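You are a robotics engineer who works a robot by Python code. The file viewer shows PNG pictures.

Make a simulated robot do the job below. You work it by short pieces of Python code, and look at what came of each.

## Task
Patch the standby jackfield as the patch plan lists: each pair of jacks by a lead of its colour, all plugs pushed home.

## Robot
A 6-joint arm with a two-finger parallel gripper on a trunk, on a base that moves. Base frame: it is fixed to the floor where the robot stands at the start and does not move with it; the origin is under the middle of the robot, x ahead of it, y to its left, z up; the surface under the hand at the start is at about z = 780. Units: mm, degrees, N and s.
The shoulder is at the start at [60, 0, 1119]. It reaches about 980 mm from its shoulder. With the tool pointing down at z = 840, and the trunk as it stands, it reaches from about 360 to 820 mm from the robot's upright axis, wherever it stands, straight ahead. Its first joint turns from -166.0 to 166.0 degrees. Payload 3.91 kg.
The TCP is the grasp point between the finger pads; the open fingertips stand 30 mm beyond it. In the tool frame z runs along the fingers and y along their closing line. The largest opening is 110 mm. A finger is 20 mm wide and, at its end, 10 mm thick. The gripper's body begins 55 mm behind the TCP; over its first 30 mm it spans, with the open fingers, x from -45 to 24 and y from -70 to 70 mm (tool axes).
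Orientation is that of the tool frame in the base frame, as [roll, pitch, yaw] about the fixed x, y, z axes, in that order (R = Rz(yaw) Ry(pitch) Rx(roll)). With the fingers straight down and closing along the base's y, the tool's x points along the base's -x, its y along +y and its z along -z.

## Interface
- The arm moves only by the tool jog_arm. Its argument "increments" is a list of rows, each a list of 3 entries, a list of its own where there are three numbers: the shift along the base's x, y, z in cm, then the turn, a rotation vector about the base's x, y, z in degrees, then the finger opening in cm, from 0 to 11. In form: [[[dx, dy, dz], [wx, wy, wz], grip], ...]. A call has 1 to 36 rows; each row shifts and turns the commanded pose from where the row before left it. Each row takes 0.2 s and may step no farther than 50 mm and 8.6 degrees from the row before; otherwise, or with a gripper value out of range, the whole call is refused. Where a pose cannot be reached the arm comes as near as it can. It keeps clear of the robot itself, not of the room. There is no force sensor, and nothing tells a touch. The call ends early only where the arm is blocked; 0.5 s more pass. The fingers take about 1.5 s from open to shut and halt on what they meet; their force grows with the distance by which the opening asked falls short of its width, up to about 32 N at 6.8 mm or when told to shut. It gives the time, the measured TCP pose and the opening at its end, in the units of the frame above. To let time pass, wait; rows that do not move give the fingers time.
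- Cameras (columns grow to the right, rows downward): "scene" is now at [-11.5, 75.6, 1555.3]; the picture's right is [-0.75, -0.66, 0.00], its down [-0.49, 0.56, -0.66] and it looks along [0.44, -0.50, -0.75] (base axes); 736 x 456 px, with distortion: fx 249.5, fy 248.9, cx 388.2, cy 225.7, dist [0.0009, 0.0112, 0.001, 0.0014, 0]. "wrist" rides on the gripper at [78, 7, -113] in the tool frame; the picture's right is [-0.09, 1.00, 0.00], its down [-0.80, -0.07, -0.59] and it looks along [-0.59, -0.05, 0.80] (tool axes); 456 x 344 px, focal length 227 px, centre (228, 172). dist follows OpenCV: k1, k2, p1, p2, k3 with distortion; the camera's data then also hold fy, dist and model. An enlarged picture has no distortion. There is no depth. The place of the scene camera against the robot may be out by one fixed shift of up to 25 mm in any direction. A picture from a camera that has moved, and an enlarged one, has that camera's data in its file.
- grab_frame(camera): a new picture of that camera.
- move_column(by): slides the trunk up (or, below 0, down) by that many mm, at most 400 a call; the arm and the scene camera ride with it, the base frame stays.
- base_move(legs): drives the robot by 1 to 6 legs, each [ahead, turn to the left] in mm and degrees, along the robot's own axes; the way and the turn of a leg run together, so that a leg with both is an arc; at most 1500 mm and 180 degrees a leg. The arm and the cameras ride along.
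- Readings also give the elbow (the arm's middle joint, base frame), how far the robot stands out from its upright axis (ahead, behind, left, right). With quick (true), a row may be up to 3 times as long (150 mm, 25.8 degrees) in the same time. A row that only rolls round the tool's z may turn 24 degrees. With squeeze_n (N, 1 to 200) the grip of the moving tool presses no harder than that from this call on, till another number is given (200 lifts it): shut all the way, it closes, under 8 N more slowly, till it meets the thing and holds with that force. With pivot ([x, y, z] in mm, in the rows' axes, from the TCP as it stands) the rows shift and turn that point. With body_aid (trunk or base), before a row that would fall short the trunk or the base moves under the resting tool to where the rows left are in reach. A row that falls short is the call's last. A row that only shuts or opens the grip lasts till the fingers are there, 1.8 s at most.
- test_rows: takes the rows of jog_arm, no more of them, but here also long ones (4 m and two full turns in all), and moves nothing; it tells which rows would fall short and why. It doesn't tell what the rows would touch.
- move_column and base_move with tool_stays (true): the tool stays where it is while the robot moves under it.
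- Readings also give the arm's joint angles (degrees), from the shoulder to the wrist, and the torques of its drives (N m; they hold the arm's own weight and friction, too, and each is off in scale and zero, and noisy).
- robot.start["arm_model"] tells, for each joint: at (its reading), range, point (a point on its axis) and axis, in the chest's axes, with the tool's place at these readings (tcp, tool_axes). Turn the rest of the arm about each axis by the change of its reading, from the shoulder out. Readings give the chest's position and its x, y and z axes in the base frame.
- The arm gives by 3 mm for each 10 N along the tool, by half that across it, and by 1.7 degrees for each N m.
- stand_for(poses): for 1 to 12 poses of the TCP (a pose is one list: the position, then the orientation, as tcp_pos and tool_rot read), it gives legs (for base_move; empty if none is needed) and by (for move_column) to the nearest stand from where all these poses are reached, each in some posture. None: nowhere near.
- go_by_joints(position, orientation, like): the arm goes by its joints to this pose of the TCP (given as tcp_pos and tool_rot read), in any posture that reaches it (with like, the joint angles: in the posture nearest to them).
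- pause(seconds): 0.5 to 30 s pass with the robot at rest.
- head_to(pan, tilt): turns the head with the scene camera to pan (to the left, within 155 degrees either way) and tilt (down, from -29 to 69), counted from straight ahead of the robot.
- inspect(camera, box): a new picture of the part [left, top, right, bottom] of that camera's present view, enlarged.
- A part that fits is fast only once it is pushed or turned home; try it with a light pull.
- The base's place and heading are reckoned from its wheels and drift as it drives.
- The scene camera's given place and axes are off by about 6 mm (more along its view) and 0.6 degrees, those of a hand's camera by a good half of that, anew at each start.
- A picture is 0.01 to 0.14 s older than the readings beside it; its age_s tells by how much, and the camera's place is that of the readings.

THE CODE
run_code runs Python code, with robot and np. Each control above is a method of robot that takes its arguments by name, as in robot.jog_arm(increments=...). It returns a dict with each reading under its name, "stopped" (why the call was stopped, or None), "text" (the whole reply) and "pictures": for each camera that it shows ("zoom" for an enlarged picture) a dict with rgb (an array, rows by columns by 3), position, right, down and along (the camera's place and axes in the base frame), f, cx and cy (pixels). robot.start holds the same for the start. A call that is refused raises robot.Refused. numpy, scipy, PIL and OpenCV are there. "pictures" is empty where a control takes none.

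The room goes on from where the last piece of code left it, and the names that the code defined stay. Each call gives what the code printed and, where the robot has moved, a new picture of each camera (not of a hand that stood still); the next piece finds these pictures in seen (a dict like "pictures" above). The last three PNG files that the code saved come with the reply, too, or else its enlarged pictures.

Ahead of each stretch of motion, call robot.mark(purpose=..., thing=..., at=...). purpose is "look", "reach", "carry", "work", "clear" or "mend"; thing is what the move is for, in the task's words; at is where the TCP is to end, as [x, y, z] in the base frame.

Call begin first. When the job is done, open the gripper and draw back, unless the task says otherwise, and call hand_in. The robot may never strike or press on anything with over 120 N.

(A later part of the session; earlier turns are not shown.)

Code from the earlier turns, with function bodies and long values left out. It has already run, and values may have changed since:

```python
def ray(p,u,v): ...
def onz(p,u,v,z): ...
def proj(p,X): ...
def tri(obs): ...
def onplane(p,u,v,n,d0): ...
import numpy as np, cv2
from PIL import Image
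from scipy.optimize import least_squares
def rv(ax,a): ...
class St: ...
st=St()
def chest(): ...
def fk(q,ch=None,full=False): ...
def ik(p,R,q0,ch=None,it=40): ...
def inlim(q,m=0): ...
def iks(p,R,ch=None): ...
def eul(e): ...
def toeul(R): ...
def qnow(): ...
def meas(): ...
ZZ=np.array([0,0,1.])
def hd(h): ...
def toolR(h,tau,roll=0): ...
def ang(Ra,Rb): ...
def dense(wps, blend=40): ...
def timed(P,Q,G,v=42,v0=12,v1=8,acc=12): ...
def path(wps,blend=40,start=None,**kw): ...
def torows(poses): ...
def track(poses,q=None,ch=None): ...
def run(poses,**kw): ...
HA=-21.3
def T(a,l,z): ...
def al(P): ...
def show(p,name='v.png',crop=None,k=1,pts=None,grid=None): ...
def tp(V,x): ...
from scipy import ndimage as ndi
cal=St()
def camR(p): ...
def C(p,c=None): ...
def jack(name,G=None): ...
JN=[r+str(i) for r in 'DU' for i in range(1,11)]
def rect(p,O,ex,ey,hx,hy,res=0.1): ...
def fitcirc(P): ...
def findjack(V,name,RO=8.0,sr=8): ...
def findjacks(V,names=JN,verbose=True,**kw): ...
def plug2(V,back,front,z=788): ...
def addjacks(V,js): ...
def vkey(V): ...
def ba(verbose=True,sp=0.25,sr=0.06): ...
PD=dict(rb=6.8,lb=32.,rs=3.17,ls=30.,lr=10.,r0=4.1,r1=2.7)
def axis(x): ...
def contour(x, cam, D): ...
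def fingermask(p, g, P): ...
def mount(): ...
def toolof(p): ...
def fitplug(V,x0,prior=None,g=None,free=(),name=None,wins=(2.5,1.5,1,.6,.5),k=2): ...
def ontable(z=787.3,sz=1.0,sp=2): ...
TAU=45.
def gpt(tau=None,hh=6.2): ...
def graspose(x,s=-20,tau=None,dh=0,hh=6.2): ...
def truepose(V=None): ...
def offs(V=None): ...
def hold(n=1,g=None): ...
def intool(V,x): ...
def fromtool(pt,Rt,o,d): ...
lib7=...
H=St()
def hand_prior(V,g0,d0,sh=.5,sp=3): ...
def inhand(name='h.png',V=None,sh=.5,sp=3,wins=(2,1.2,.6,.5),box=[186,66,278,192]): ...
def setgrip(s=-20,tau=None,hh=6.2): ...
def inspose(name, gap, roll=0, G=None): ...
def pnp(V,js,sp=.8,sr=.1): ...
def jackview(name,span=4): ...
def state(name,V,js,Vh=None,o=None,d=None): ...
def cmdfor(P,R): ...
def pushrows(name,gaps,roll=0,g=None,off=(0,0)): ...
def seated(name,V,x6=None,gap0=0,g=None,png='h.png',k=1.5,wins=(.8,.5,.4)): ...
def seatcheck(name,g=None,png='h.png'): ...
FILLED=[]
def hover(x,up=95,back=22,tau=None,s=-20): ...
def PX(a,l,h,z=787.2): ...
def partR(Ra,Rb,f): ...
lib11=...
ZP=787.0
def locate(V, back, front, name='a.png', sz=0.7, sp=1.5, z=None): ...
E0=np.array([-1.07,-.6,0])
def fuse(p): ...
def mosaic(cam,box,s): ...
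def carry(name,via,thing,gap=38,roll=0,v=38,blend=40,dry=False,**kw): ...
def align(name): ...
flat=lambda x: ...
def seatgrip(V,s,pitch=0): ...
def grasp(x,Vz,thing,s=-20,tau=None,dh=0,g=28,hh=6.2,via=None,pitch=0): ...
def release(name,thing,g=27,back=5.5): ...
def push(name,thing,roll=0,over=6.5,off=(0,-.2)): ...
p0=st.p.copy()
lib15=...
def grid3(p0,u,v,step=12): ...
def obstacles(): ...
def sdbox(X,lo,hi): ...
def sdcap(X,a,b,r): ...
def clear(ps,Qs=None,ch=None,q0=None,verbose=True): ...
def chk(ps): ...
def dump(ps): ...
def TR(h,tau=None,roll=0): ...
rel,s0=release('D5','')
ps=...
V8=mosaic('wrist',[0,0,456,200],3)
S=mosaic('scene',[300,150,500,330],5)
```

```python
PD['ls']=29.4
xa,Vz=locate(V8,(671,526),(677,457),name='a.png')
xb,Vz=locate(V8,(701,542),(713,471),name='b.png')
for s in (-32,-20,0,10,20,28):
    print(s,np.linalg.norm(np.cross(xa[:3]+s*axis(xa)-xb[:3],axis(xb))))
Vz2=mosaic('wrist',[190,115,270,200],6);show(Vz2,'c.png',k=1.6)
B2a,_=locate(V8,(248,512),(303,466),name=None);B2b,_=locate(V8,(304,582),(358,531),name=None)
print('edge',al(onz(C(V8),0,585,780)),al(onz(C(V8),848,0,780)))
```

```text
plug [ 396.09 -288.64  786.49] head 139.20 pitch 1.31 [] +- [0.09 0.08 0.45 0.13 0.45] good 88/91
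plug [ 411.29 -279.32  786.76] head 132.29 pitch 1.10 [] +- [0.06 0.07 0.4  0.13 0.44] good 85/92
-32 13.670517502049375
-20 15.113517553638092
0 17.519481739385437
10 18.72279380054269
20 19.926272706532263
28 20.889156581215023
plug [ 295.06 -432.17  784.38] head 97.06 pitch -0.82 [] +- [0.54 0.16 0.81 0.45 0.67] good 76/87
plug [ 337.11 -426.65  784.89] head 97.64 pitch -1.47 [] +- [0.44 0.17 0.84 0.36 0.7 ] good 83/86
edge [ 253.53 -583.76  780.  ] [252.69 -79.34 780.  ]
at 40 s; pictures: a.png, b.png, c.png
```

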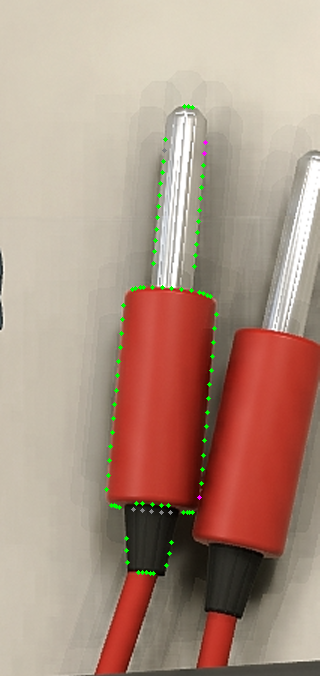

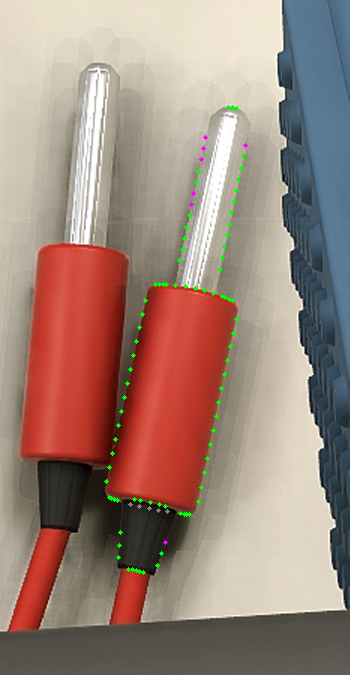

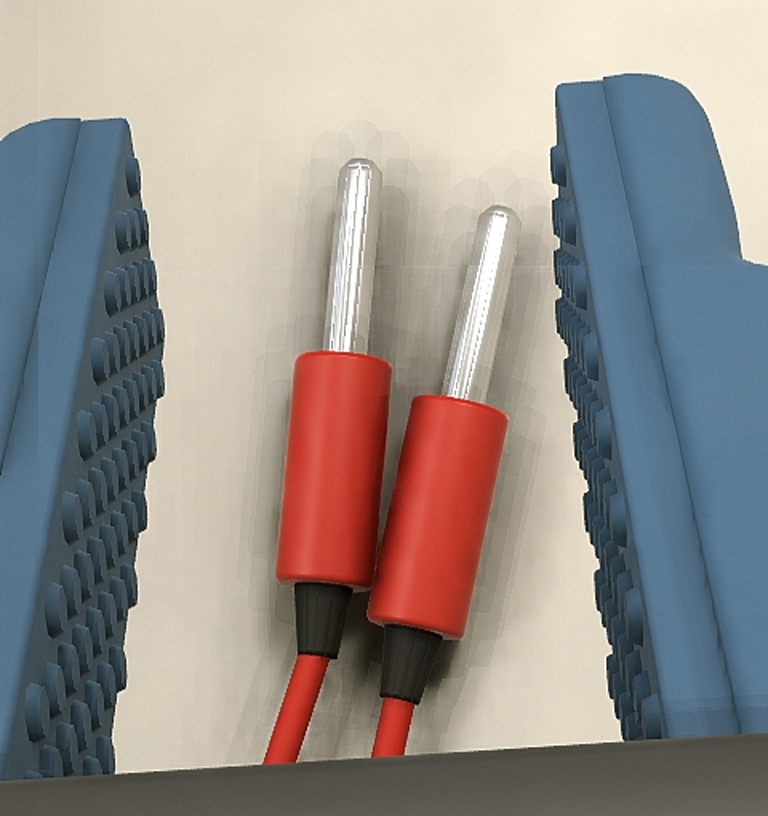

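```python
xb[2]=xa[2]=786.8;xb[4]=0
P,R=graspose(xb,s=23,hh=5.8);e,Re=offs(Vz2);right=-hd(xb[3]+90)
print('tool y is right?',R[:,1]@right)
g=18
Pc=P-e+right*(g/2-4.3);Rc=Re.T@R
ps=path([(Pc+35*ZZ,Rc,g),(Pc,Rc,g)],blend=30,v=34,v1=4,acc=8);chk(ps)
robot.mark(purpose='reach',thing='red lead plug for DESK 4, by the shaft, to part it from its twin',at=list(P))
r=run(ps)
Vz=mosaic('wrist',[176,90,290,200],6);show(Vz,'a.png')
```

```text
tool y is right? 0.9999999999999999
rows 8 ikerr 0.00 inlim True min|q6| 76 maxdq [1. 2. 2. 2. 4. 2.] qend [63. 65. 84.  4. 76.  3.]
 clear: ['table/body 37@7']
t 42.1 tcp [283.7, -399.6, 810.4] err [-1.1  0.1  1.1] [ 0.32 -0.02 -0.05] grip 18.7 q [62.7 65.2 83.8  4.4 75.9  3.1]
at 42 s; pictures: scene, wrist, a.png
```

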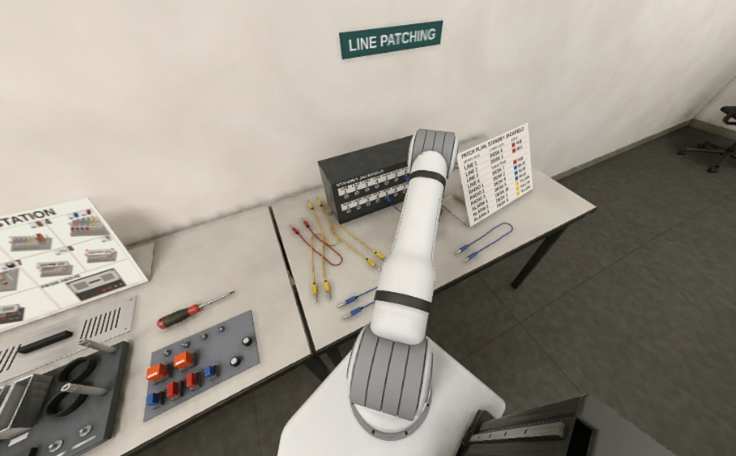

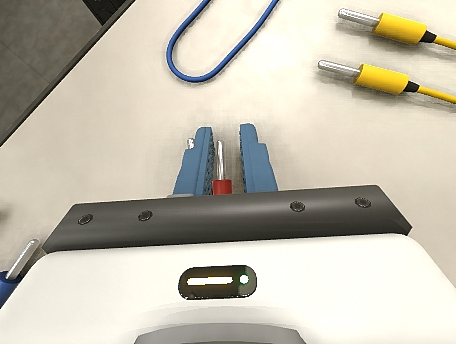

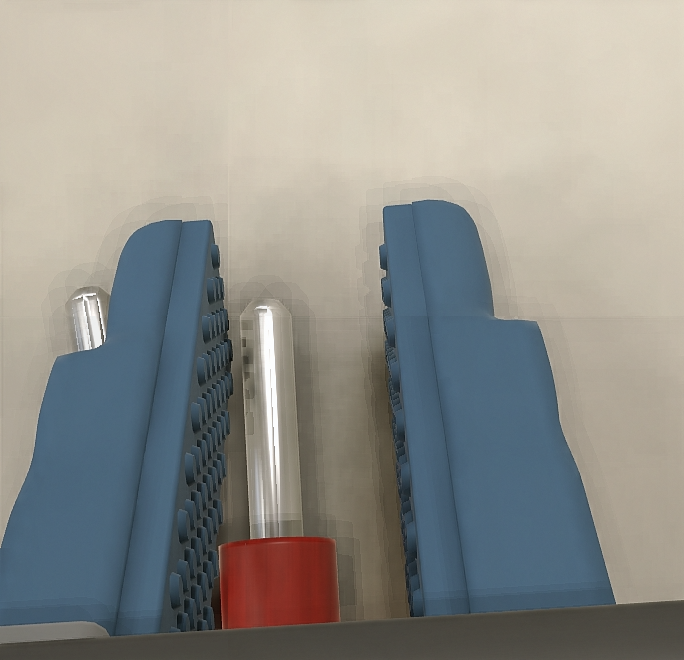

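```python
robot.mark(purpose='carry',thing='red plug aside from its twin',at=list(st.p+28*right))
p0=st.p.copy();R=st.R
ps=[(p0,R,0),(p0+7*right+1.5*ZZ,R,0),(p0+19*right+2*ZZ,R,0),(p0+28*right,R,0),(p0+28*right,R,29)]
r=run(ps)
Vz=mosaic('wrist',[150,90,300,200],6);show(Vz,'a.png',grid=100)
```

```text
t 44.1 tcp [310.6, -389.3, 810.3] err [-0.4  0.4  1. ] [0.3  0.05 0.23] grip 29.0 q [60.  65.6 82.9  6.2 76.3  4.7]
at 44 s; pictures: scene, wrist, a.png
```

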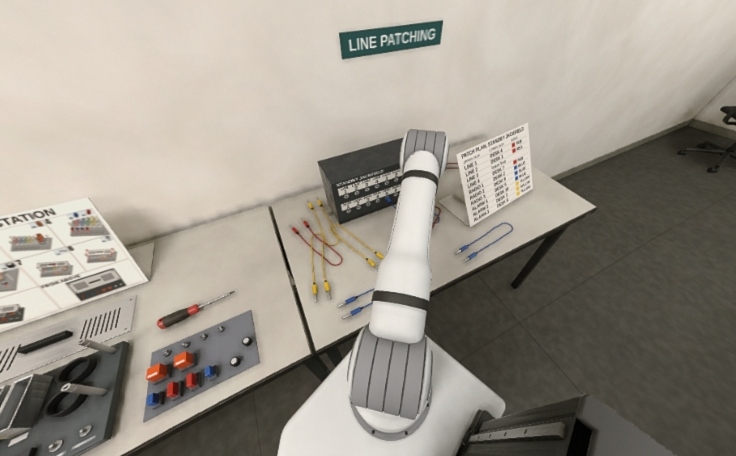

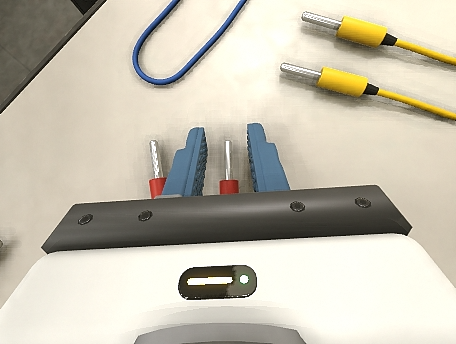

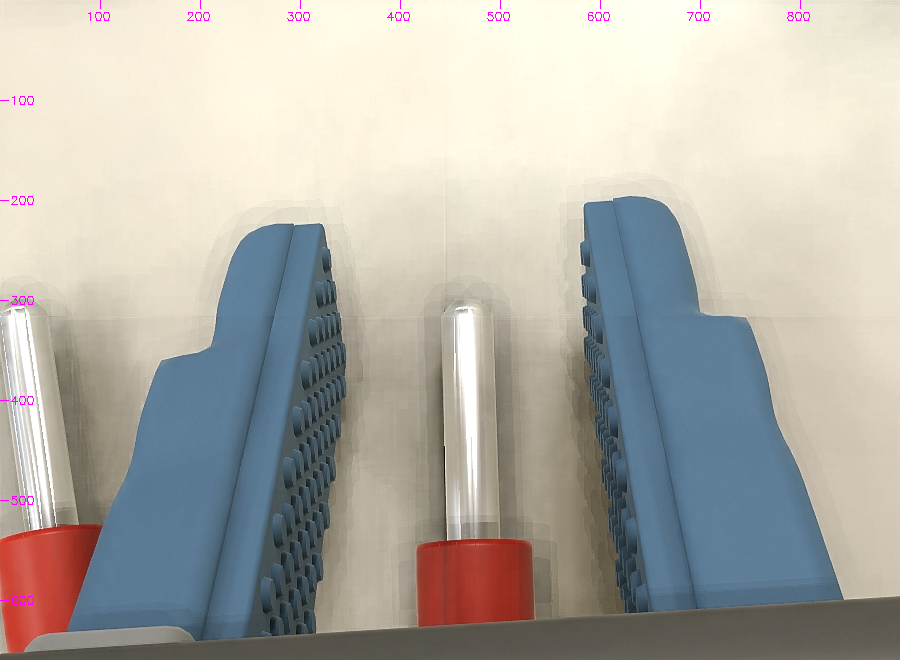

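```python
p=C(Vz);f=onz(p,473,545,786.9);t=onz(p,467,300,786.9);h=np.degrees(np.arctan2(*(t-f)[1::-1]))
x=fitplug(Vz,np.r_[f,h,0],ontable(786.9,.3,.3),g=29,skip=(2,4,6,8),name='a.png',k=1)
P,R=graspose(x);e,Re=offs(Vz);Pc=P-e;Rc=Re.T@R
print(al(Pc-st.p),ang(Rc,st.R))
ps=path([((st.p+Pc)/2+3*ZZ,partR(st.R,Rc,.5),29),(Pc,Rc,29)],v=20,v0=8,v1=6,acc=8,blend=10);chk(ps)
robot.mark(purpose='reach',thing='red lead plug for DESK 4',at=list(P))
r=run(ps+[(Pc,Rc,29),(Pc,Rc,0)])
setgrip();seatgrip(mosaic('wrist',[186,66,278,192],6),-20)
P,R=inspose('D4',38)
via=[(st.p+55*ZZ,partR(st.R,R,.05)),(T(500,-225,890),partR(st.R,R,.5)),(P-55*hd(HA)+8*ZZ,partR(st.R,R,.97))]
ps=carry('D4',via,'',dry=True,blend=60,v=44)
```

```text
plug [ 436.16 -257.82  782.93] head 131.08 pitch -0.18 [] +- [0.06 0.07 0.56 0.16 0.33] good 47/51
[ 28.41 -33.13  -4.51] 1.6984662578473155
rows 5 ikerr 0.00 inlim True min|q6| 77 maxdq [0. 2. 4. 0. 2. 0.] qend [61. 70. 72.  7. 83.  6.]
 clear: ['plugs/fore 19@4', 'plugs/wrist 21@4', 'table/body 32@4']
t 46.0 tcp [323.2, -431.9, 808.6] err [-2.2 -1.1  3.8] [ 0.83  0.27 -0.13] grip 12.5 q [61.2 70.6 70.7  6.6 84.   5.8]
plug [ 436.29 -258.73  786.76] head 129.77 pitch 0.03 [29.05] +- [0.06 0.05 0.24 0.09 0.1  0.16] good 39/63
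 in hand [ 8.4   0.71 38.68] [0.7  0.02 0.71] grip point [-5.61  0.33 24.42] plug z 786.8 ls 29.05
rows 22 ikerr 0.00 inlim True min|q6| 32 maxdq [ 3.  3.  4. 11.  4.  4.] qend [ 55.  51. 111. 128.  32.  21.]
 clear: ['plugs/finger 22@21', 'plugs/fore 25@0', 'plugs/wrist 27@0', 'table/body 42@0', 'box/finger 43@21']
[ 420.28 -233.79  792.4 ] [ 551.77 -394.27  960.01] [61. 69. 72.  7. 83.  6.]
[ 422.62 -231.96  813.56] [ 546.72 -398.26  981.13] [62. 67. 74.  9. 84.  8.]
[ 430.41 -224.79  830.73] [ 537.68 -402.49  998.21] [63. 64. 76. 12. 84. 11.]
[ 441.79 -215.04  843.06] [ 525.78 -404.97 1010.4 ] [64. 62. 78. 17. 82. 15.]
[ 454.31 -205.15  846.87] [ 513.67 -404.28 1014.07] [64. 61. 81. 21. 80. 18.]
[ 467.11 -196.22  850.67] [ 500.87 -401.39 1017.7 ] [65. 59. 84. 26. 77. 21.]
[ 480.06 -188.29  854.47] [ 487.67 -396.22 1021.33] [65. 58. 87. 30. 74. 24.]
[ 493.04 -181.37  858.27] [ 474.36 -388.74 1024.95] [66. 56. 91. 35. 70. 27.]
[ 505.92 -175.44  862.08] [ 461.22 -378.96 1028.56] [66. 54. 94. 41. 66. 28.]
[ 518.66 -171.53  865.26] [ 448.64 -367.95 1031.54] [66. 52. 98. 46. 62. 30.]
[ 531.34 -171.92  866.35] [ 437.09 -358.11 1032.43] [ 66.  51. 101.  52.  59.  31.]
[ 543.85 -176.67  865.31] [ 426.85 -349.66 1031.2 ] [ 66.  50. 104.  58.  55.  31.]
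[ 555.96 -184.39  862.95] [ 418.06 -341.43 1028.64] [ 66.  49. 106.  65.  52.  31.]
[ 567.41 -192.89  860.56] [ 410.78 -331.47 1026.07] [ 66.  49. 109.  72.  48.  30.]
[ 578.1  -202.05  858.16] [ 405.2  -319.96 1023.51] [ 66.  48. 111.  80.  45.  29.]
[ 587.94 -211.77  855.77] [ 401.52 -307.13 1020.96] [ 65.  48. 113.  89.  42.  27.]
[ 596.89 -221.94  853.37] [ 399.88 -293.22 1018.42] [ 64.  48. 115.  99.  40.  24.]
[ 605.65 -232.38  850.83] [ 401.17 -278.44 1015.76] [ 62.  48. 116. 110.  38.  21.]
[ 624.64 -241.78  846.71] [ 416.05 -263.08 1011.54] [ 60.  48. 116. 121.  36.  19.]
[ 645.59 -247.16  842.7 ] [ 435.95 -252.57 1007.48] [ 57.  49. 114. 128.  34.  18.]
[ 662.78 -247.69  840.75] [ 453.09 -250.8  1005.53] [ 56.  50. 111. 129.  32.  20.]
[ 668.53 -247.68  840.29] [ 458.84 -250.79 1005.07] [ 55.  51. 111. 128.  32.  21.]
at 46 s; pictures: scene, wrist, a.png, h.png
```

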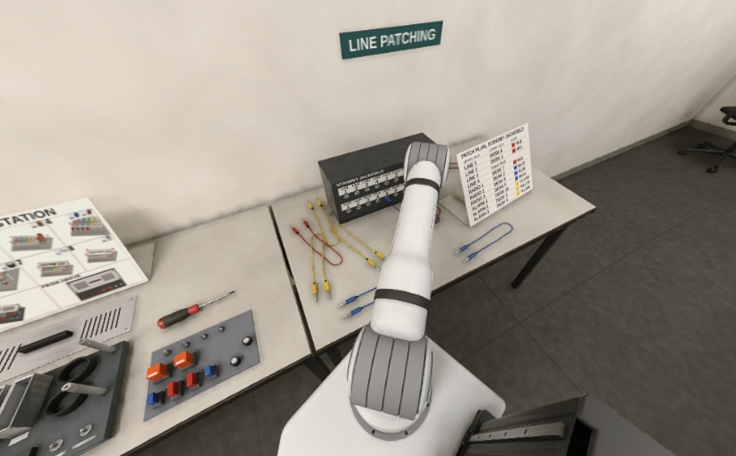

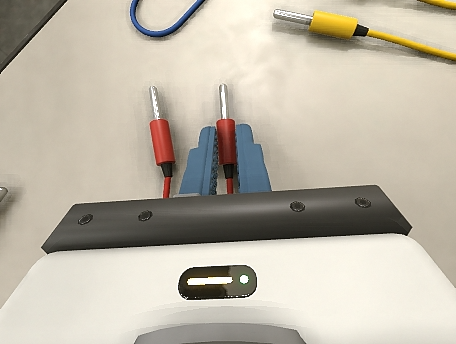

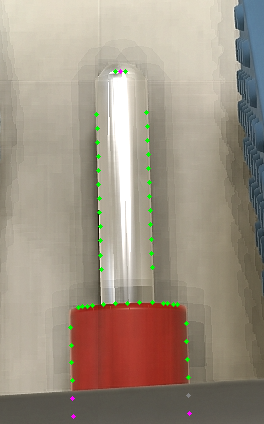

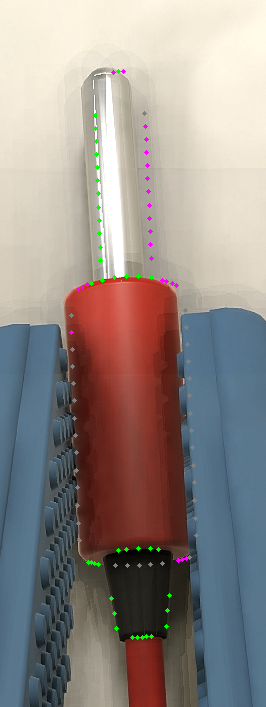

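```python
lib16=r'''
def fitplug(V,x0,prior=None,g=None,free=(),name=None,wins=(2.5,1.5,1,.6,.5),k=2,skip=(),c=None,ws=.25,quiet=False):
    p=C(V,c);rgb=p['rgb'];lab=cv2.GaussianBlur(cv2.cvtColor(rgb,cv2.COLOR_RGB2LAB).astype(np.float32),(0,0),0.8)
    x=np.r_[x0,[PD[f] for f in free]].astype(float);Hh,W=lab.shape[:2]
    def DD(x): D=dict(PD);D.update(zip(free,x[5:]));return D
    for it,win in enumerate(wins):
        P,N,tag=contour(x,p['position'],DD(x));uv=proj(p,P);n=proj(p,P+N*.1)-uv;n/=np.linalg.norm(n,axis=1)[:,None]
        sc=p['f']/((x[:3]-p['position'])@p['along']);ts=np.arange(-win*sc,win*sc+.01,.25)
        ok=(uv[:,0]>3)&(uv[:,0]<W-4)&(uv[:,1]>3)&(uv[:,1]<Hh-4)
        if g is not None: ok&=~fingermask(p,g+1.6,P)
        Rt,pt=toolof(p);Y=(P-pt)@Rt;c0=Rt.T@(p['position']-pt);s_=(-55-c0[2])/(Y[:,2]-c0[2]);ok&=(c0[0]+s_*(Y[:,0]-c0[0]))>26.5
        Q=uv[:,None,:]+ts[None,:,None]*n[:,None,:]
        v=np.stack([ndi.map_coordinates(lab[...,c_],[Q[...,1],Q[...,0]],order=1,mode='nearest') for c_ in range(3)],-1)
        dv=np.gradient(v,axis=1);wl=np.where(np.isin(tag,(0,3,4)),.25,.6)[:,None]
        gr=np.sqrt((dv[...,0]*wl)**2+(1.3*dv[...,1])**2+(1.3*dv[...,2])**2)*4*np.exp(-.5*(ts/(win*sc*.9))**2)
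        j=gr.argmax(1);E=Q[np.arange(len(Q)),j]
        wt=np.clip(gr.max(1)/5,0,1)*ok*(j>0)*(j<len(ts)-1)*(tag!=7)*~np.isin(tag,skip)*np.where(np.isin(tag,(1,5)),(win<.9)*np.where(tag==1,ws,.7),1)
        fs=1+1.5*win
        def raw(x):
            P,_,_=contour(x,p['position'],DD(x));return ((proj(p,P)-E)*n).sum(1)
        def res(x):
            r=raw(x)/0.8
            return np.r_[wt*np.sign(r)*fs*np.sqrt(np.log1p((r/fs)**2)),prior(x) if prior else []]
        s=least_squares(res,x);x=s.x
    r=raw(x);good=(wt>.1)&(np.abs(r)<1.3)
    if name:
        P,N,tag=contour(x,p['position'],DD(x));uv=proj(p,P);lo=np.maximum(uv.min(0)-70,0).astype(int);hi=(uv.max(0)+70).astype(int)
        im=np.ascontiguousarray(cv2.resize(rgb[lo[1]:hi[1],lo[0]:hi[0]],None,fx=k,fy=k,interpolation=cv2.INTER_CUBIC))
        for a,o,gd in zip(uv,wt,good):
            cv2.circle(im,tuple(int(t) for t in (a-lo+.5)*k),2,(0,255,0) if gd else ((255,0,255) if o>0 else (128,128,128)),-1)
        Image.fromarray(im).save(name)
    if not quiet:print('plug',al(x[:3]),'head %.2f pitch %.2f'%((x[3]-HA+180)%360-180,x[4]),x[5:],'good %d/%d'%(good.sum(),(wt>0).sum()))
    return x
def ontable(z=None,sz=.2,sp=.3):
    z=ZP if z is None else z
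    return lambda x:[(x[2]-16*np.sin(np.radians(x[4]))-z)/sz,x[4]/sp]
ZP=786.9
def seatgrip(V,s,pitch=0):
    Rt,pt=toolof(C(V));PD['ls']=29.3
    hp=hand_prior(V,H.g,H.d,.5,50)
    x=fitplug(V,fromtool(pt,Rt,H.o,H.d),lambda x:hp(x)+[(x[4]-pitch)/.1,(x[5]-29.3)/1.],g=st.r['grip_width'],free=('ls',),name='h.png',k=1,wins=(2.5,1.5,1,.8,.6,.5))
    PD['ls']=x[5];H.o,H.d=intool(V,x);H.g=H.o+s*H.d;H.V=V
    print(' in hand',H.o,H.d,'grip point',H.g,'plug z %.1f'%x[2],'ls %.2f'%x[5])
'''
open('lib16.py','w').write(lib16);exec(lib16)
exec(lib11.replace('sz=.7,sp=1.5','sz=.15,sp=.2').replace('ZP=787.0','ZP=786.9'))
lib7=lib7.replace("wins=(2,1.2,.6,.5),box","wins=(2,1.2,.8,.6,.5),box");_H=H;exec(lib7);H=_H
setgrip();seatgrip(H.V,-20)
```

```text
plug [ 435.53 -259.25  786.46] head 131.15 pitch 0.07 [28.92] good 70/74
 in hand [ 8.26 -0.21 38.97] [ 0.7  -0.01  0.71] grip point [-5.77 -0.11 24.71] plug z 786.5 ls 28.92
at 46 s; pictures: h.png
```

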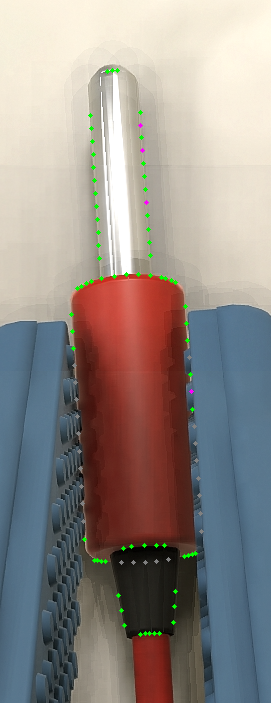

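```python
P,R=inspose('D4',38)
via=[(st.p+60*ZZ,partR(st.R,R,.05)),(T(505,-240,890),partR(st.R,R,.5)),(P-55*hd(HA)+8*ZZ,partR(st.R,R,.97))]
carry('D4',via,'red plug to DESK 4',blend=60,v=44)
align('D4')
```

```text
rows 22 ikerr 0.00 inlim True min|q6| 31 maxdq [ 3.  3.  4. 11.  4.  4.] qend [ 55.  51. 111. 131.  31.  20.]
 clear: ['plugs/finger 21@21', 'plugs/fore 25@0', 'plugs/wrist 27@0', 'table/body 42@0', 'box/finger 43@21']
t 50.8 tcp [471.4, -450.6, 861.3] err [-2.2  0.1 -0.4] [-0.01 -0.03 -0.32] grip 12.6 q [ 55.2  50.4 111.5 131.4  31.8  19.1]
plug [ 637.47 -247.36  840.28] head 1.64 pitch 1.77 [] good 42/77
 in hand: front [ 8.63 -1.21 38.86] tilt 46.15 yaw -1.97 tip [30.25 -2.24 59.63] change of tip [ 0.95 -1.87 -0.72]
 pnp n 6 shift [0.   0.1  0.15] turn [ 0.   -0.08  0.06] rms 0.06
 jacks ['D1', 'D2', 'D3', 'D4', 'D6', 'D7']
 tip vs jack (in,left,up) [-8.29  2.37  1.08] front [-38.26   1.6    0.15] axis yaw 1.47 pitch 1.78 true-cmd [-1.29 -0.23 -0.29] [ 0.02 -0.16 -0.2 ]
at 51 s; pictures: scene, wrist, h.png, b.png
```

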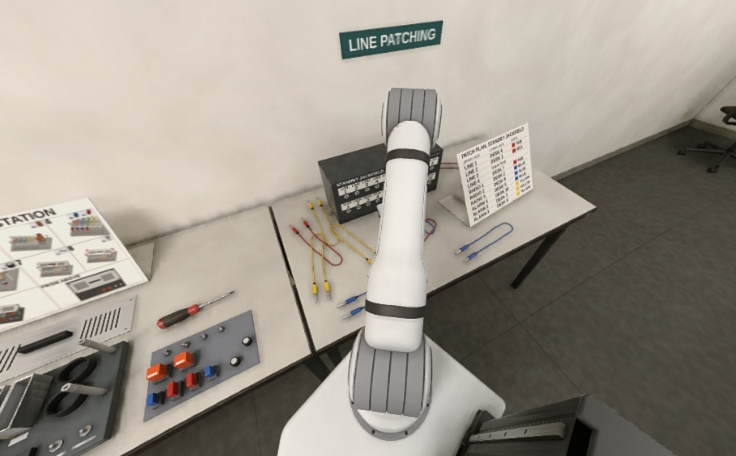

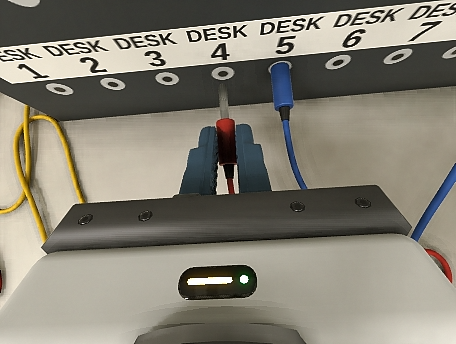

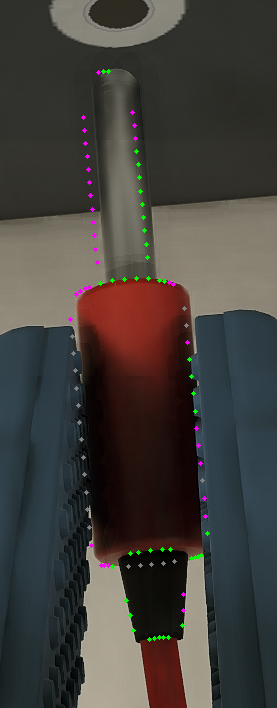

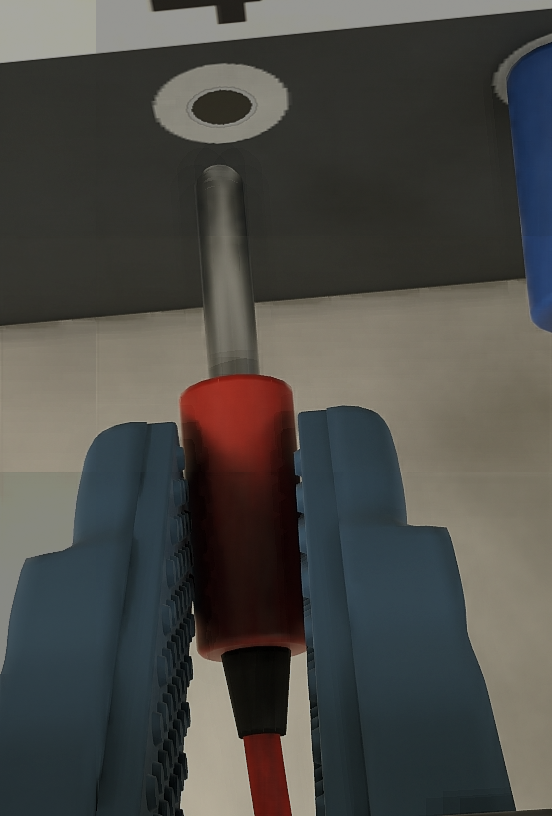

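```python
lib16=lib16.replace("    if name:\n","    fitplug.score=(wt*(np.abs(r)<1.3)).sum()\n    if name:\n")
open('lib16.py','w').write(lib16);exec(lib16)
lib17=r'''
def bestfit(V,x0,prior,name,g,free=(),k=1,skip=()):
    best=None
    for w in ((.7,.6,.5,.5),(1.3,.8,.6,.5,.5),(2.2,1.3,.8,.6,.5,.5)):
        for dy in ((0,) if w[0]<1 else (0,-1,1)):
            xx=np.array(x0[:5],float);xx[:3]+=dy*hd(xx[3]+90)
            x=fitplug(V,xx,prior,g=g,free=free,wins=w,quiet=True,skip=skip)
            if best is None or fitplug.score>best[0]:best=(fitplug.score,x)
    old=dict(PD);PD.update(zip(free,best[1][5:]))
    x=fitplug(V,best[1][:5],prior,g=g,free=free,wins=(.5,.5),name=name,k=k,skip=skip);PD.update(old)
    return x
def inhand(name='h.png',V=None,sh=.4,sp=3,box=[186,66,278,192]):
    V=mosaic('wrist',box,6) if V is None else V
    Rt,pt=toolof(C(V));x=bestfit(V,fromtool(pt,Rt,H.o,H.d),hand_prior(V,H.g,H.d,sh,sp),name,st.r['grip_width'])
    o,d=intool(V,x);print(' in hand: front',o,'tilt %.2f yaw %.2f'%(np.degrees(np.arctan2(d[0],d[2])),np.degrees(d[1])),'change of tip',o+30*d-H.o-30*H.d)
    return V,o,d
def seatgrip(V,s,pitch=0):
    Rt,pt=toolof(C(V));PD['ls']=29.3
    hp=hand_prior(V,H.g,H.d,.5,50)
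    x=bestfit(V,fromtool(pt,Rt,H.o,H.d),lambda x:hp(x)+[(x[4]-pitch)/.1,(x[5]-29.3)/1.],'h.png',st.r['grip_width'],free=('ls',))
    PD['ls']=x[5];H.o,H.d=intool(V,x);H.g=H.o+s*H.d;H.V=V;H.o0,H.d0=H.o.copy(),H.d.copy()
    print(' in hand',H.o,H.d,'grip point',H.g,'plug z %.1f'%x[2],'ls %.2f'%x[5])
def locate(V,back,front,name='a.png',sz=.15,sp=.2,z=None):
    z=ZP if z is None else z;PD['ls']=29.3
    p=C(V);b=onz(p,*back,z);f=onz(p,*front,z);d=f-b;h=np.degrees(np.arctan2(d[1],d[0]));x=np.r_[(b+f)/2+16*hd(h),h,0]
    W=dict(robot.grab_frame(camera='wrist')['pictures']['wrist'],cam='wrist')
    uv=proj(C(W),[x[:3]+32*hd(h),x[:3]-45*hd(h)]);lo=np.maximum(uv.min(0)-16,0);hi=np.minimum(uv.max(0)+16,[456,344])
    Vz=mosaic('wrist',[int(lo[0]),int(lo[1]),int(hi[0]),int(hi[1])],6)
    x=bestfit(Vz,x,ontable(z,sz,sp),name,st.r['grip_width'],k=1.5)
    return x,Vz
def align(name):
    V=mosaic('wrist',[0,0,456,105],4)
    js=findjacks(V,[n for n in JN if n not in FILLED],verbose=False,RO=8.4,sr=5)
    H.o,H.d=H.o0,H.d0
    Vh,o,d=inhand(box=[186,56,278,192]);H.o,H.d=o,d
    tip=state(name,V,js);H.Va=V;H.js=js;H.Vh=Vh
    x6=pnp(V,js) if 0 else None
    return tip
'''
open('lib17.py','w').write(lib17);exec(lib17)
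H.o0,H.d0=np.array([8.26,-.21,38.97]),np.array([.7,-.005,.71]);H.d0=np.array([np.sin(np.radians(44.5)),-.005,np.cos(np.radians(44.5))])
align('D4')
```

```text
plug [ 637.52 -248.2   840.19] head 0.54 pitch 2.01 [] good 66/75
 in hand: front [ 8.61 -0.37 38.97] tilt 46.39 yaw -0.88 change of tip [ 1.04 -0.47 -0.71]
 pnp n 6 shift [0.   0.1  0.15] turn [ 0.   -0.08  0.06] rms 0.06
 jacks ['D1', 'D2', 'D3', 'D4', 'D6', 'D7']
 tip vs jack (in,left,up) [-8.22  0.97  1.12] front [-38.21   0.77   0.06] axis yaw 0.38 pitch 2.02 true-cmd [-1.29 -0.23 -0.29] [ 0.02 -0.16 -0.2 ]
at 51 s; pictures: h.png
```

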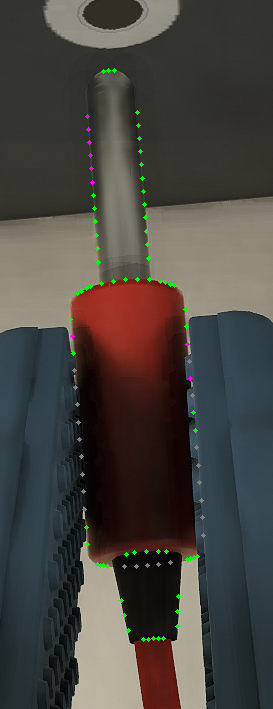

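```python
lib17=lib17.replace("Vh,o,d=inhand(box=[186,56,278,192])","PD['ls']=29.45;Vh,o,d=inhand(box=[186,56,278,192],sp=.8)")
open('lib17.py','w').write(lib17);exec(lib17)
align('D4');addjacks(H.Va,H.js)
V=push('D4','push red plug into DESK 4')
```

```text
plug [ 637.47 -248.3   839.99] head 0.41 pitch 1.08 [] good 64/76
 in hand: front [ 8.43 -0.27 39.07] tilt 45.45 yaw -0.74 change of tip [ 0.52 -0.3  -0.25]
 pnp n 6 shift [0.   0.1  0.15] turn [ 0.   -0.08  0.06] rms 0.06
 jacks ['D1', 'D2', 'D3', 'D4', 'D6', 'D7']
 tip vs jack (in,left,up) [-8.26  0.8   0.43] front [-38.26   0.67  -0.14] axis yaw 0.24 pitch 1.09 true-cmd [-1.29 -0.23 -0.29] [ 0.02 -0.16 -0.2 ]
t 53.2 tcp [508.5, -465.4, 861.7] err [-7.   2.1 -0.6] [-0.01  0.31 -0.11] grip 12.5 q [ 52.5  52.3 104.5 127.2  26.4  26.6]
 pnp n 6 shift [0.27 0.22 0.17] turn [-0.1   0.03 -0.05] rms 0.12
plug [ 676.32 -248.66  840.28] head 0.12 pitch 0.65 [] good 47/47
  D4 gap -0.57 left/up [-0.05 -0.01]
  true-cmd [-7.14 -0.34  0.09] torques [-4.14, -25.82, 0.2, -12.4, 0.59, 2.81, 0.03]
at 53 s; pictures: scene, wrist, h.png
```

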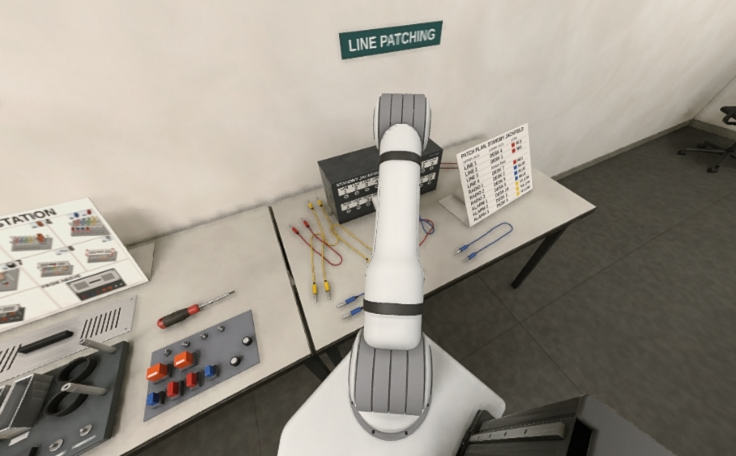

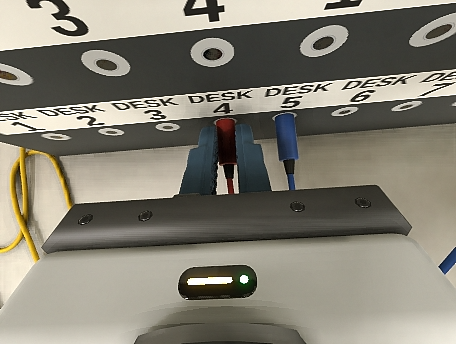

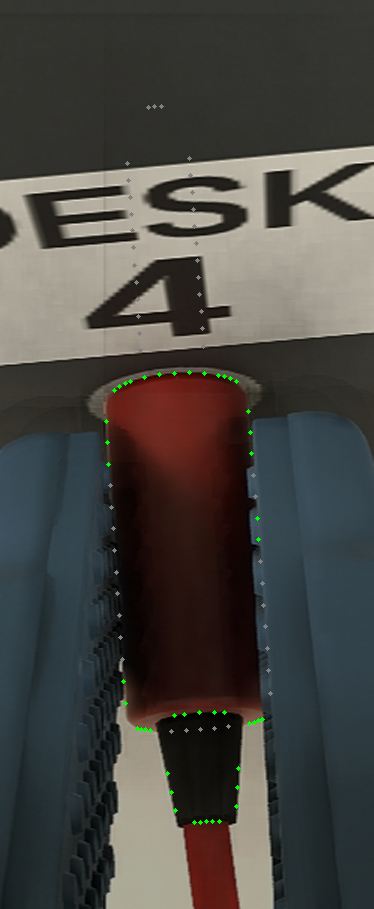

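```python
FILLED.append('D4')
def leave(name,wps,thing,at,g=27,out=60,blend=60,v=44,dry=False,back=5.5):
    rel,s0=release(name,'',g,back)
    ps=rel+path([(s0[0]-out*s0[1][:,2],s0[1],g+1)]+wps,start=s0,blend=blend,v=v,v0=10)
    Qs=chk(ps[:2]+ps[2:]);clear(ps[3:],Qs[3:])
    if dry:dump(ps);return ps
    robot.mark(purpose='clear',thing='plug in '+name,at=list(ps[4][0]))
    robot.mark(purpose='reach',thing=thing,at=list(at));return run(ps)
def look(name='v.png'):
    V=mosaic('wrist',[0,0,456,200],3);show(V,name,grid=100);return V
Ph,Rh=hover(xa,up=120,back=35)
leave('D4',[(T(510,-275,935),TR(65),30),(Ph-E0,Rh,30)],'red lead plug for LINE 1',graspose(xa)[0])
V=look()
```

```text
rows 25 ikerr 0.00 inlim True min|q6| 27 maxdq [ 3.  3.  4. 13.  5.  5.] qend [63. 61. 69. -1. 95. -1.]
 clear: ['plugs/finger -7@0', 'box/finger 3@1', 'card/fore 21@20', 'card/wrist 23@20', 'box/cam 27@0']
 clear: ['plugs/finger 14@0', 'card/fore 21@17', 'card/wrist 23@17', 'box/finger 25@0']
t 58.7 tcp [295.5, -475.8, 927.3] err [-2.1 -2.5 -1.1] [ 0.4  -0.11 -0.39] grip 29.6 q [63.4 60.8 69.2 -0.6 95.2 -1. ]
at 59 s; pictures: scene, wrist, v.png
```

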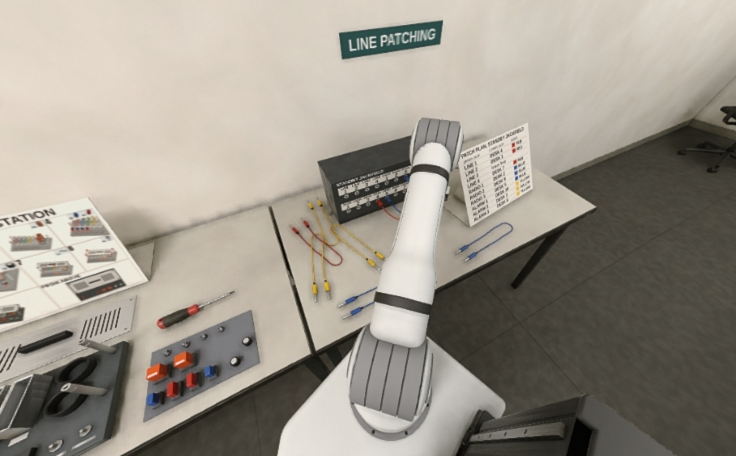

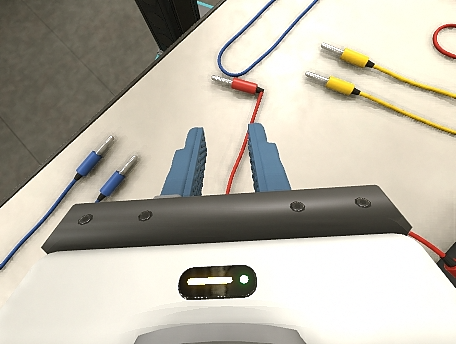

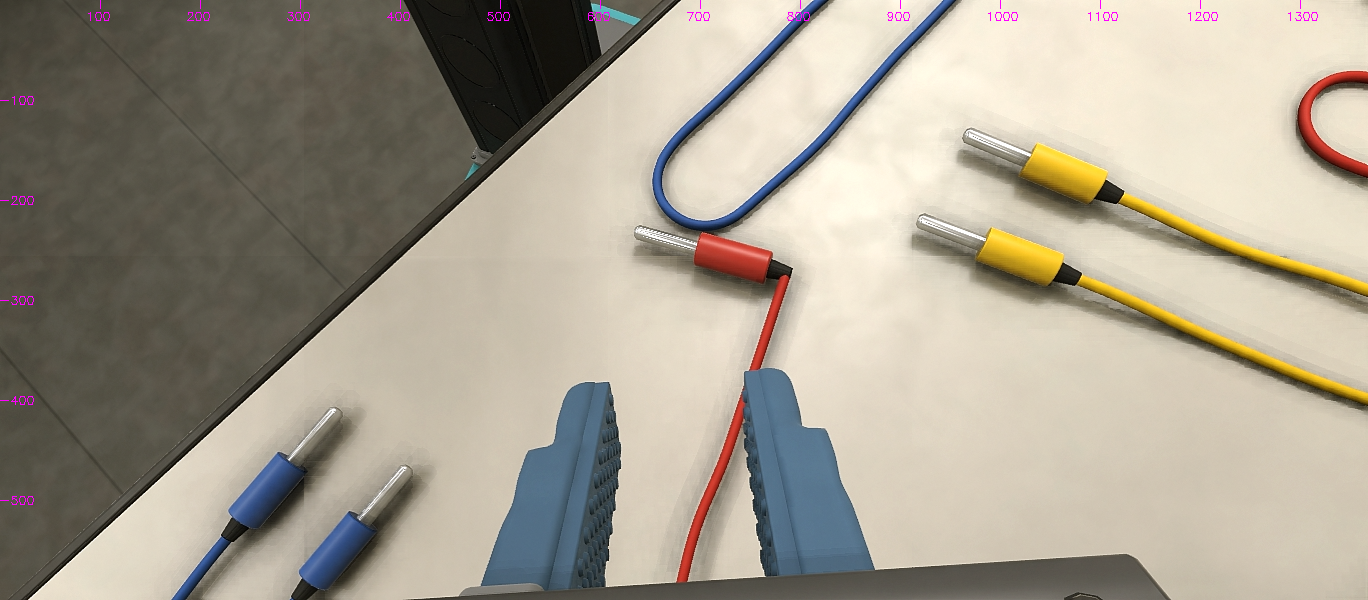

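```python
x,Vz=locate(V,(770,267),(699,247))
def planrasp(x,via=None,s=-20,tau=None,dh=0,g=28):
    P,R=graspose(x,s,tau,dh);ps=path((via or [])+[(P+32*ZZ-3*hd(x[3]),R,g),(P,R,g)],blend=30,v=34,v1=5,acc=9);chk(ps);return ps
P,R=graspose(x,-21)
via=[(P+60*ZZ-8*hd(x[3]),partR(st.R,R,.93),23)]
ps=planrasp(x,via,-21,g=23)
for uv in [(705,229),(725,224),(745,212),(765,197)]:
    Q=onz(C(V),*uv,782)-x[:3];print(Q@hd(x[3]),Q@hd(x[3]+90))
```

```text
plug [ 352.81 -241.54  786.98] head -152.45 pitch 0.15 [] good 86/92
rows 16 ikerr 0.00 inlim True min|q6| 56 maxdq [2. 3. 3. 4. 4. 2.] qend [ 43.  58. 107. -40.  56. -14.]
 clear: ['table/body 36@15', 'card/fore 39@0', 'card/wrist 41@0']
0.9871324424246891 -12.46736933012066
-6.897558121566073 -17.274207172610605
-13.76572960672679 -25.322998118294226
-20.220482497608238 -34.79190619140856
at 59 s; pictures: a.png
```

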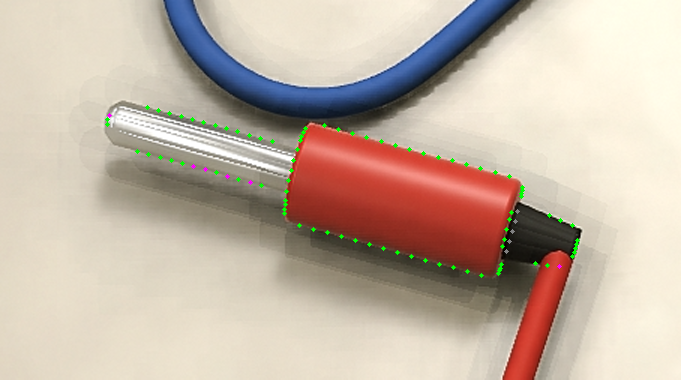

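```python
lib18=r'''
def grasp(x,Vz,thing,s=-20,tau=None,dh=0,g=28,hh=6.2,via=None,pitch=0,z=None):
    x=np.array(x[:5]);x[4]=pitch;x[2]=ZP if z is None else z
    P,R=graspose(x,s,tau,dh,hh);e,Re=offs(Vz)
    if ang(R,st.R)>25: e=(e+E0)/2;Re=np.eye(3)
    e[2]=np.clip(e[2],-.5,.5)
    Pc=P-e;Rc=Re.T@R
    ps=path((via or [])+[(Pc+32*ZZ-3*hd(x[3]),Rc,g),(Pc,Rc,g)],blend=30,v=40,v1=5,acc=9);chk(ps)
    robot.mark(purpose='reach',thing=thing,at=list(P))
    r=run(ps+[(Pc,Rc,g),(Pc,Rc,0)])
    setgrip(s,tau,hh)
    seatgrip(mosaic('wrist',[186,66,278,192],6),s,pitch)
'''
open('lib18.py','w').write(lib18);exec(lib18)
via=[(P+60*ZZ-8*hd(x[3]),partR(st.R,R,.93),26)]
grasp(x,Vz,'red lead plug for LINE 1',s=-20.5,g=26,via=via)
P,R=inspose('U1',38)
via=[(st.p+60*ZZ,TR(200)),(T(450,-230,930),TR(120)),(T(530,-175,945),TR(45)),(P-50*hd(HA)+3*ZZ,partR(TR(45),R,.93))]
ps=carry('U1',via,'',dry=True,blend=60,v=46)
```

```text
rows 15 ikerr 0.00 inlim True min|q6| 56 maxdq [2. 2. 4. 4. 4. 3.] qend [ 43.  58. 107. -40.  56. -14.]
 clear: ['table/body 36@14', 'card/fore 39@0', 'card/wrist 41@0']
t 62.6 tcp [274.7, -349.3, 808.3] err [-2.2 -0.6 -0.9] [ 0.08  0.61 -0.29] grip 12.4 q [ 42.9  57.9 107.  -40.2  56.3 -13.6]
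plug [ 353.   -240.6   787.64] head -153.00 pitch 0.09 [29.19] good 47/70
 in hand [ 8.49  0.15 38.85] [0.7  0.   0.71] grip point [-5.86  0.05 24.2 ] plug z 787.6 ls 29.19
rows 31 ikerr 0.00 inlim True min|q6| 28 maxdq [ 4.  3.  4. 15.  4.  5.] qend [ 41.  36. 124. 149.  28.  14.]
 clear: ['box/finger 43@30']
[ 327.59 -252.15  797.2 ] [ 514.55 -160.01  963.93] [ 43.  56. 107. -39.  57. -14.]
[ 326.35 -249.39  818.78] [ 517.49 -166.29  985.51] [ 43.  54. 107. -36.  59. -15.]
[ 326.97 -243.76  839.03] [ 525.39 -179.95 1005.76] [ 45.  52. 106. -32.  63. -16.]
[ 330.12 -235.92  854.79] [ 535.31 -199.32 1021.52] [ 46.  51. 103. -26.  67. -16.]
[ 335.51 -227.98  860.71] [ 543.75 -219.26 1027.44] [ 48.  52. 100. -21.  71. -14.]
[ 342.06 -220.    866.58] [ 549.59 -239.3  1033.31] [ 49.  52.  97. -16.  74. -12.]
[ 349.75 -212.12  872.44] [ 552.81 -259.11 1039.18] [ 51.  53.  95. -12.  77.  -9.]
[ 358.56 -204.51  878.31] [ 553.48 -278.33 1045.04] [52. 53. 93. -7. 79. -6.]
[ 368.45 -197.32  884.18] [ 551.69 -296.62 1050.91] [54. 53. 91. -3. 81. -3.]
[ 379.34 -190.67  890.04] [ 547.6  -313.67 1056.77] [56. 53. 90.  1. 82.  1.]
[ 391.15 -184.7   895.91] [ 541.38 -329.17 1062.64] [57. 53. 89.  6. 83.  5.]
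[ 403.82 -179.45  901.72] [ 533.3  -342.78 1068.45] [59. 52. 89. 10. 83.  9.]
[ 417.71 -173.45  906.37] [ 524.1  -352.68 1073.1 ] [60. 52. 89. 15. 82. 13.]
[ 432.89 -166.16  909.45] [ 514.26 -358.04 1076.18] [61. 51. 90. 19. 81. 17.]
[ 449.11 -157.97  911.16] [ 504.   -359.04 1077.89] [62. 50. 92. 24. 79. 21.]
[ 465.71 -150.65  912.7 ] [ 493.12 -357.27 1079.43] [62. 49. 94. 29. 76. 24.]
[ 482.46 -144.48  914.24] [ 481.89 -352.9  1080.97] [63. 48. 96. 34. 72. 27.]
[ 499.21 -139.44  915.78] [ 470.66 -345.91 1082.51] [63. 46. 99. 39. 69. 30.]
[ 515.79 -135.55  917.33] [ 459.79 -336.31 1084.06] [ 63.  45. 102.  45.  65.  32.]
[ 532.06 -132.76  918.87] [ 449.62 -324.19 1085.6 ] [ 63.  43. 106.  51.  60.  34.]
[ 547.87 -131.03  920.41] [ 440.49 -309.66 1087.14] [ 62.  42. 109.  57.  56.  35.]
[ 562.88 -130.03  921.85] [ 432.49 -292.65 1088.56] [ 61.  40. 112.  64.  52.  36.]
[ 575.95 -128.43  922.66] [ 424.8  -272.11 1089.23] [ 60.  39. 116.  73.  47.  35.]
[ 586.79 -125.92  922.75] [ 417.51 -248.1  1089.05] [ 58.  37. 120.  83.  43.  33.]
[ 595.78 -122.96  922.37] [ 411.35 -221.42 1088.3 ] [ 56.  36. 123.  95.  39.  30.]
[ 603.73 -120.52  921.98] [ 407.47 -193.43 1087.53] [ 53.  35. 127. 109.  36.  25.]
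[ 610.78 -118.5   921.58] [ 406.22 -164.51 1086.75] [ 49.  34. 129. 124.  34.  20.]
[ 626.72 -117.91  920.73] [ 417.81 -138.59 1085.57] [ 45.  34. 129. 138.  32.  15.]
[ 644.78 -118.36  919.8 ] [ 434.71 -121.89 1084.42] [ 42.  35. 128. 148.  30.  13.]
[ 662.41 -118.87  918.63] [ 452.28 -120.01 1083.21] [ 41.  36. 125. 149.  28.  14.]
[ 668.27 -118.86  918.16] [ 458.15 -119.99 1082.74] [ 41.  36. 124. 149.  28.  14.]
at 63 s; pictures: scene, wrist, h.png
```

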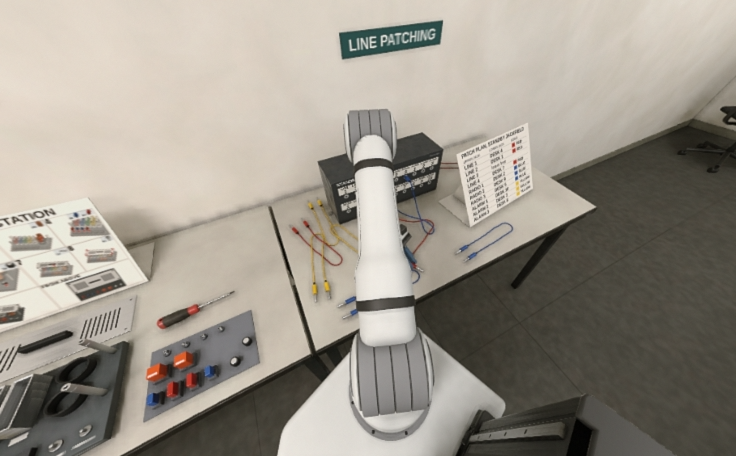

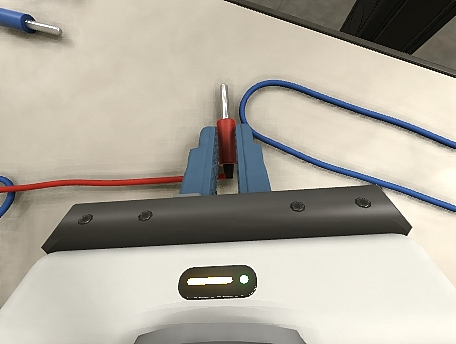

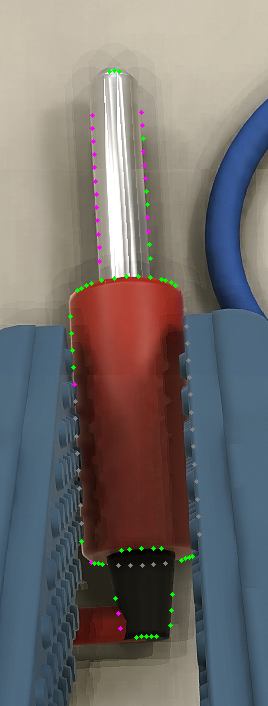

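```python
S=mosaic('scene',[385,150,485,280],6);show(S,'s.png',k=1.4,grid=100)
```

```text
at 63 s; pictures: s.png
```

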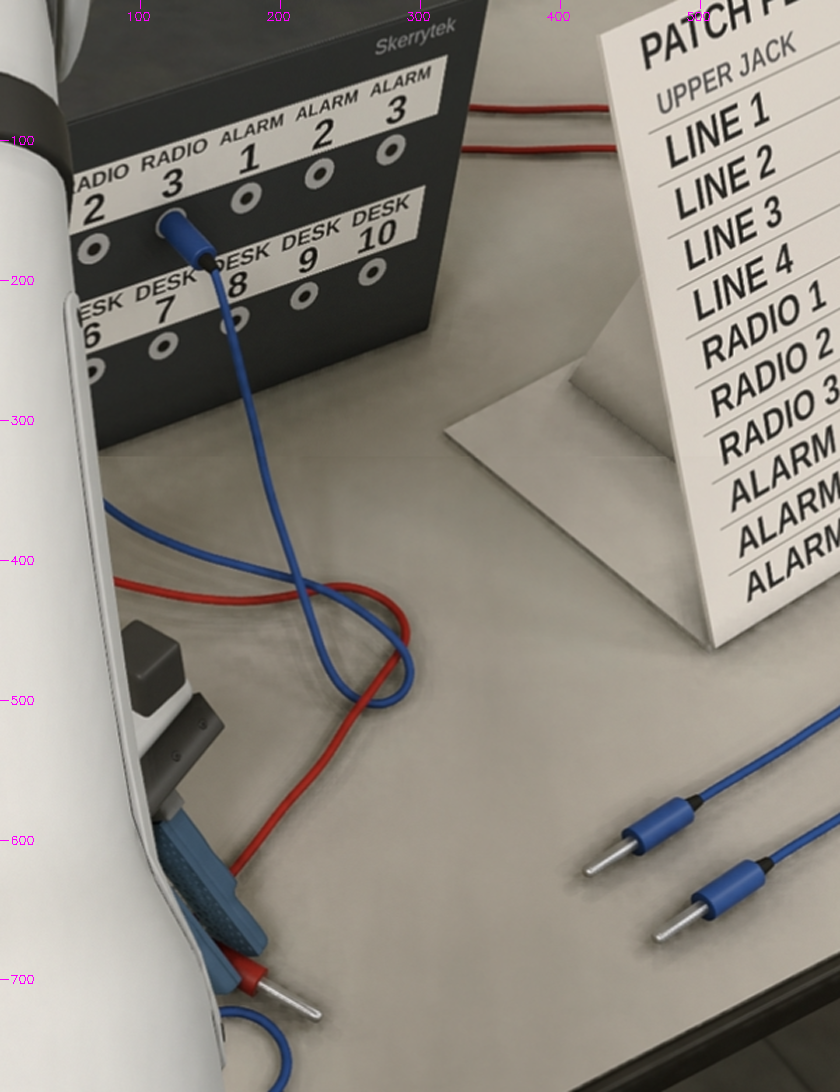

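```python
carry('U1',via,'red plug to LINE 1',blend=60,v=46)
tip=align('U1');show(H.Vh,'b.png')
```

```text
rows 31 ikerr 0.00 inlim True min|q6| 28 maxdq [ 4.  3.  4. 15.  4.  5.] qend [ 41.  36. 124. 149.  28.  14.]
 clear: ['box/finger 43@30']
t 69.1 tcp [518.8, -332.2, 937.9] err [-1.3 -1.7 -1.4] [-0.13  0.25  0.1 ] grip 12.4 q [ 40.9  36.3 124.4 148.7  28.   13.7]
plug [ 637.4  -118.66  917.68] head 3.00 pitch 2.38 [] good 66/73
 in hand: front [ 8.95 -0.91 38.7 ] tilt 46.82 yaw -2.35 change of tip [ 1.32 -2.43 -1.06]
 pnp n 5 shift [-0.7  -0.08  0.28] turn [-0.05  0.06  0.12] rms 0.13
 jacks ['D6', 'U1', 'U2', 'U3', 'U4']
 tip vs jack (in,left,up) [-9.01  2.33  0.94] front [-38.95   0.89  -0.27] axis yaw 2.75 pitch 2.32 true-cmd [-1.9  -1.15 -0.65] [-0.13  0.08  0.12]
at 70 s; pictures: scene, wrist, h.png, b.png
```

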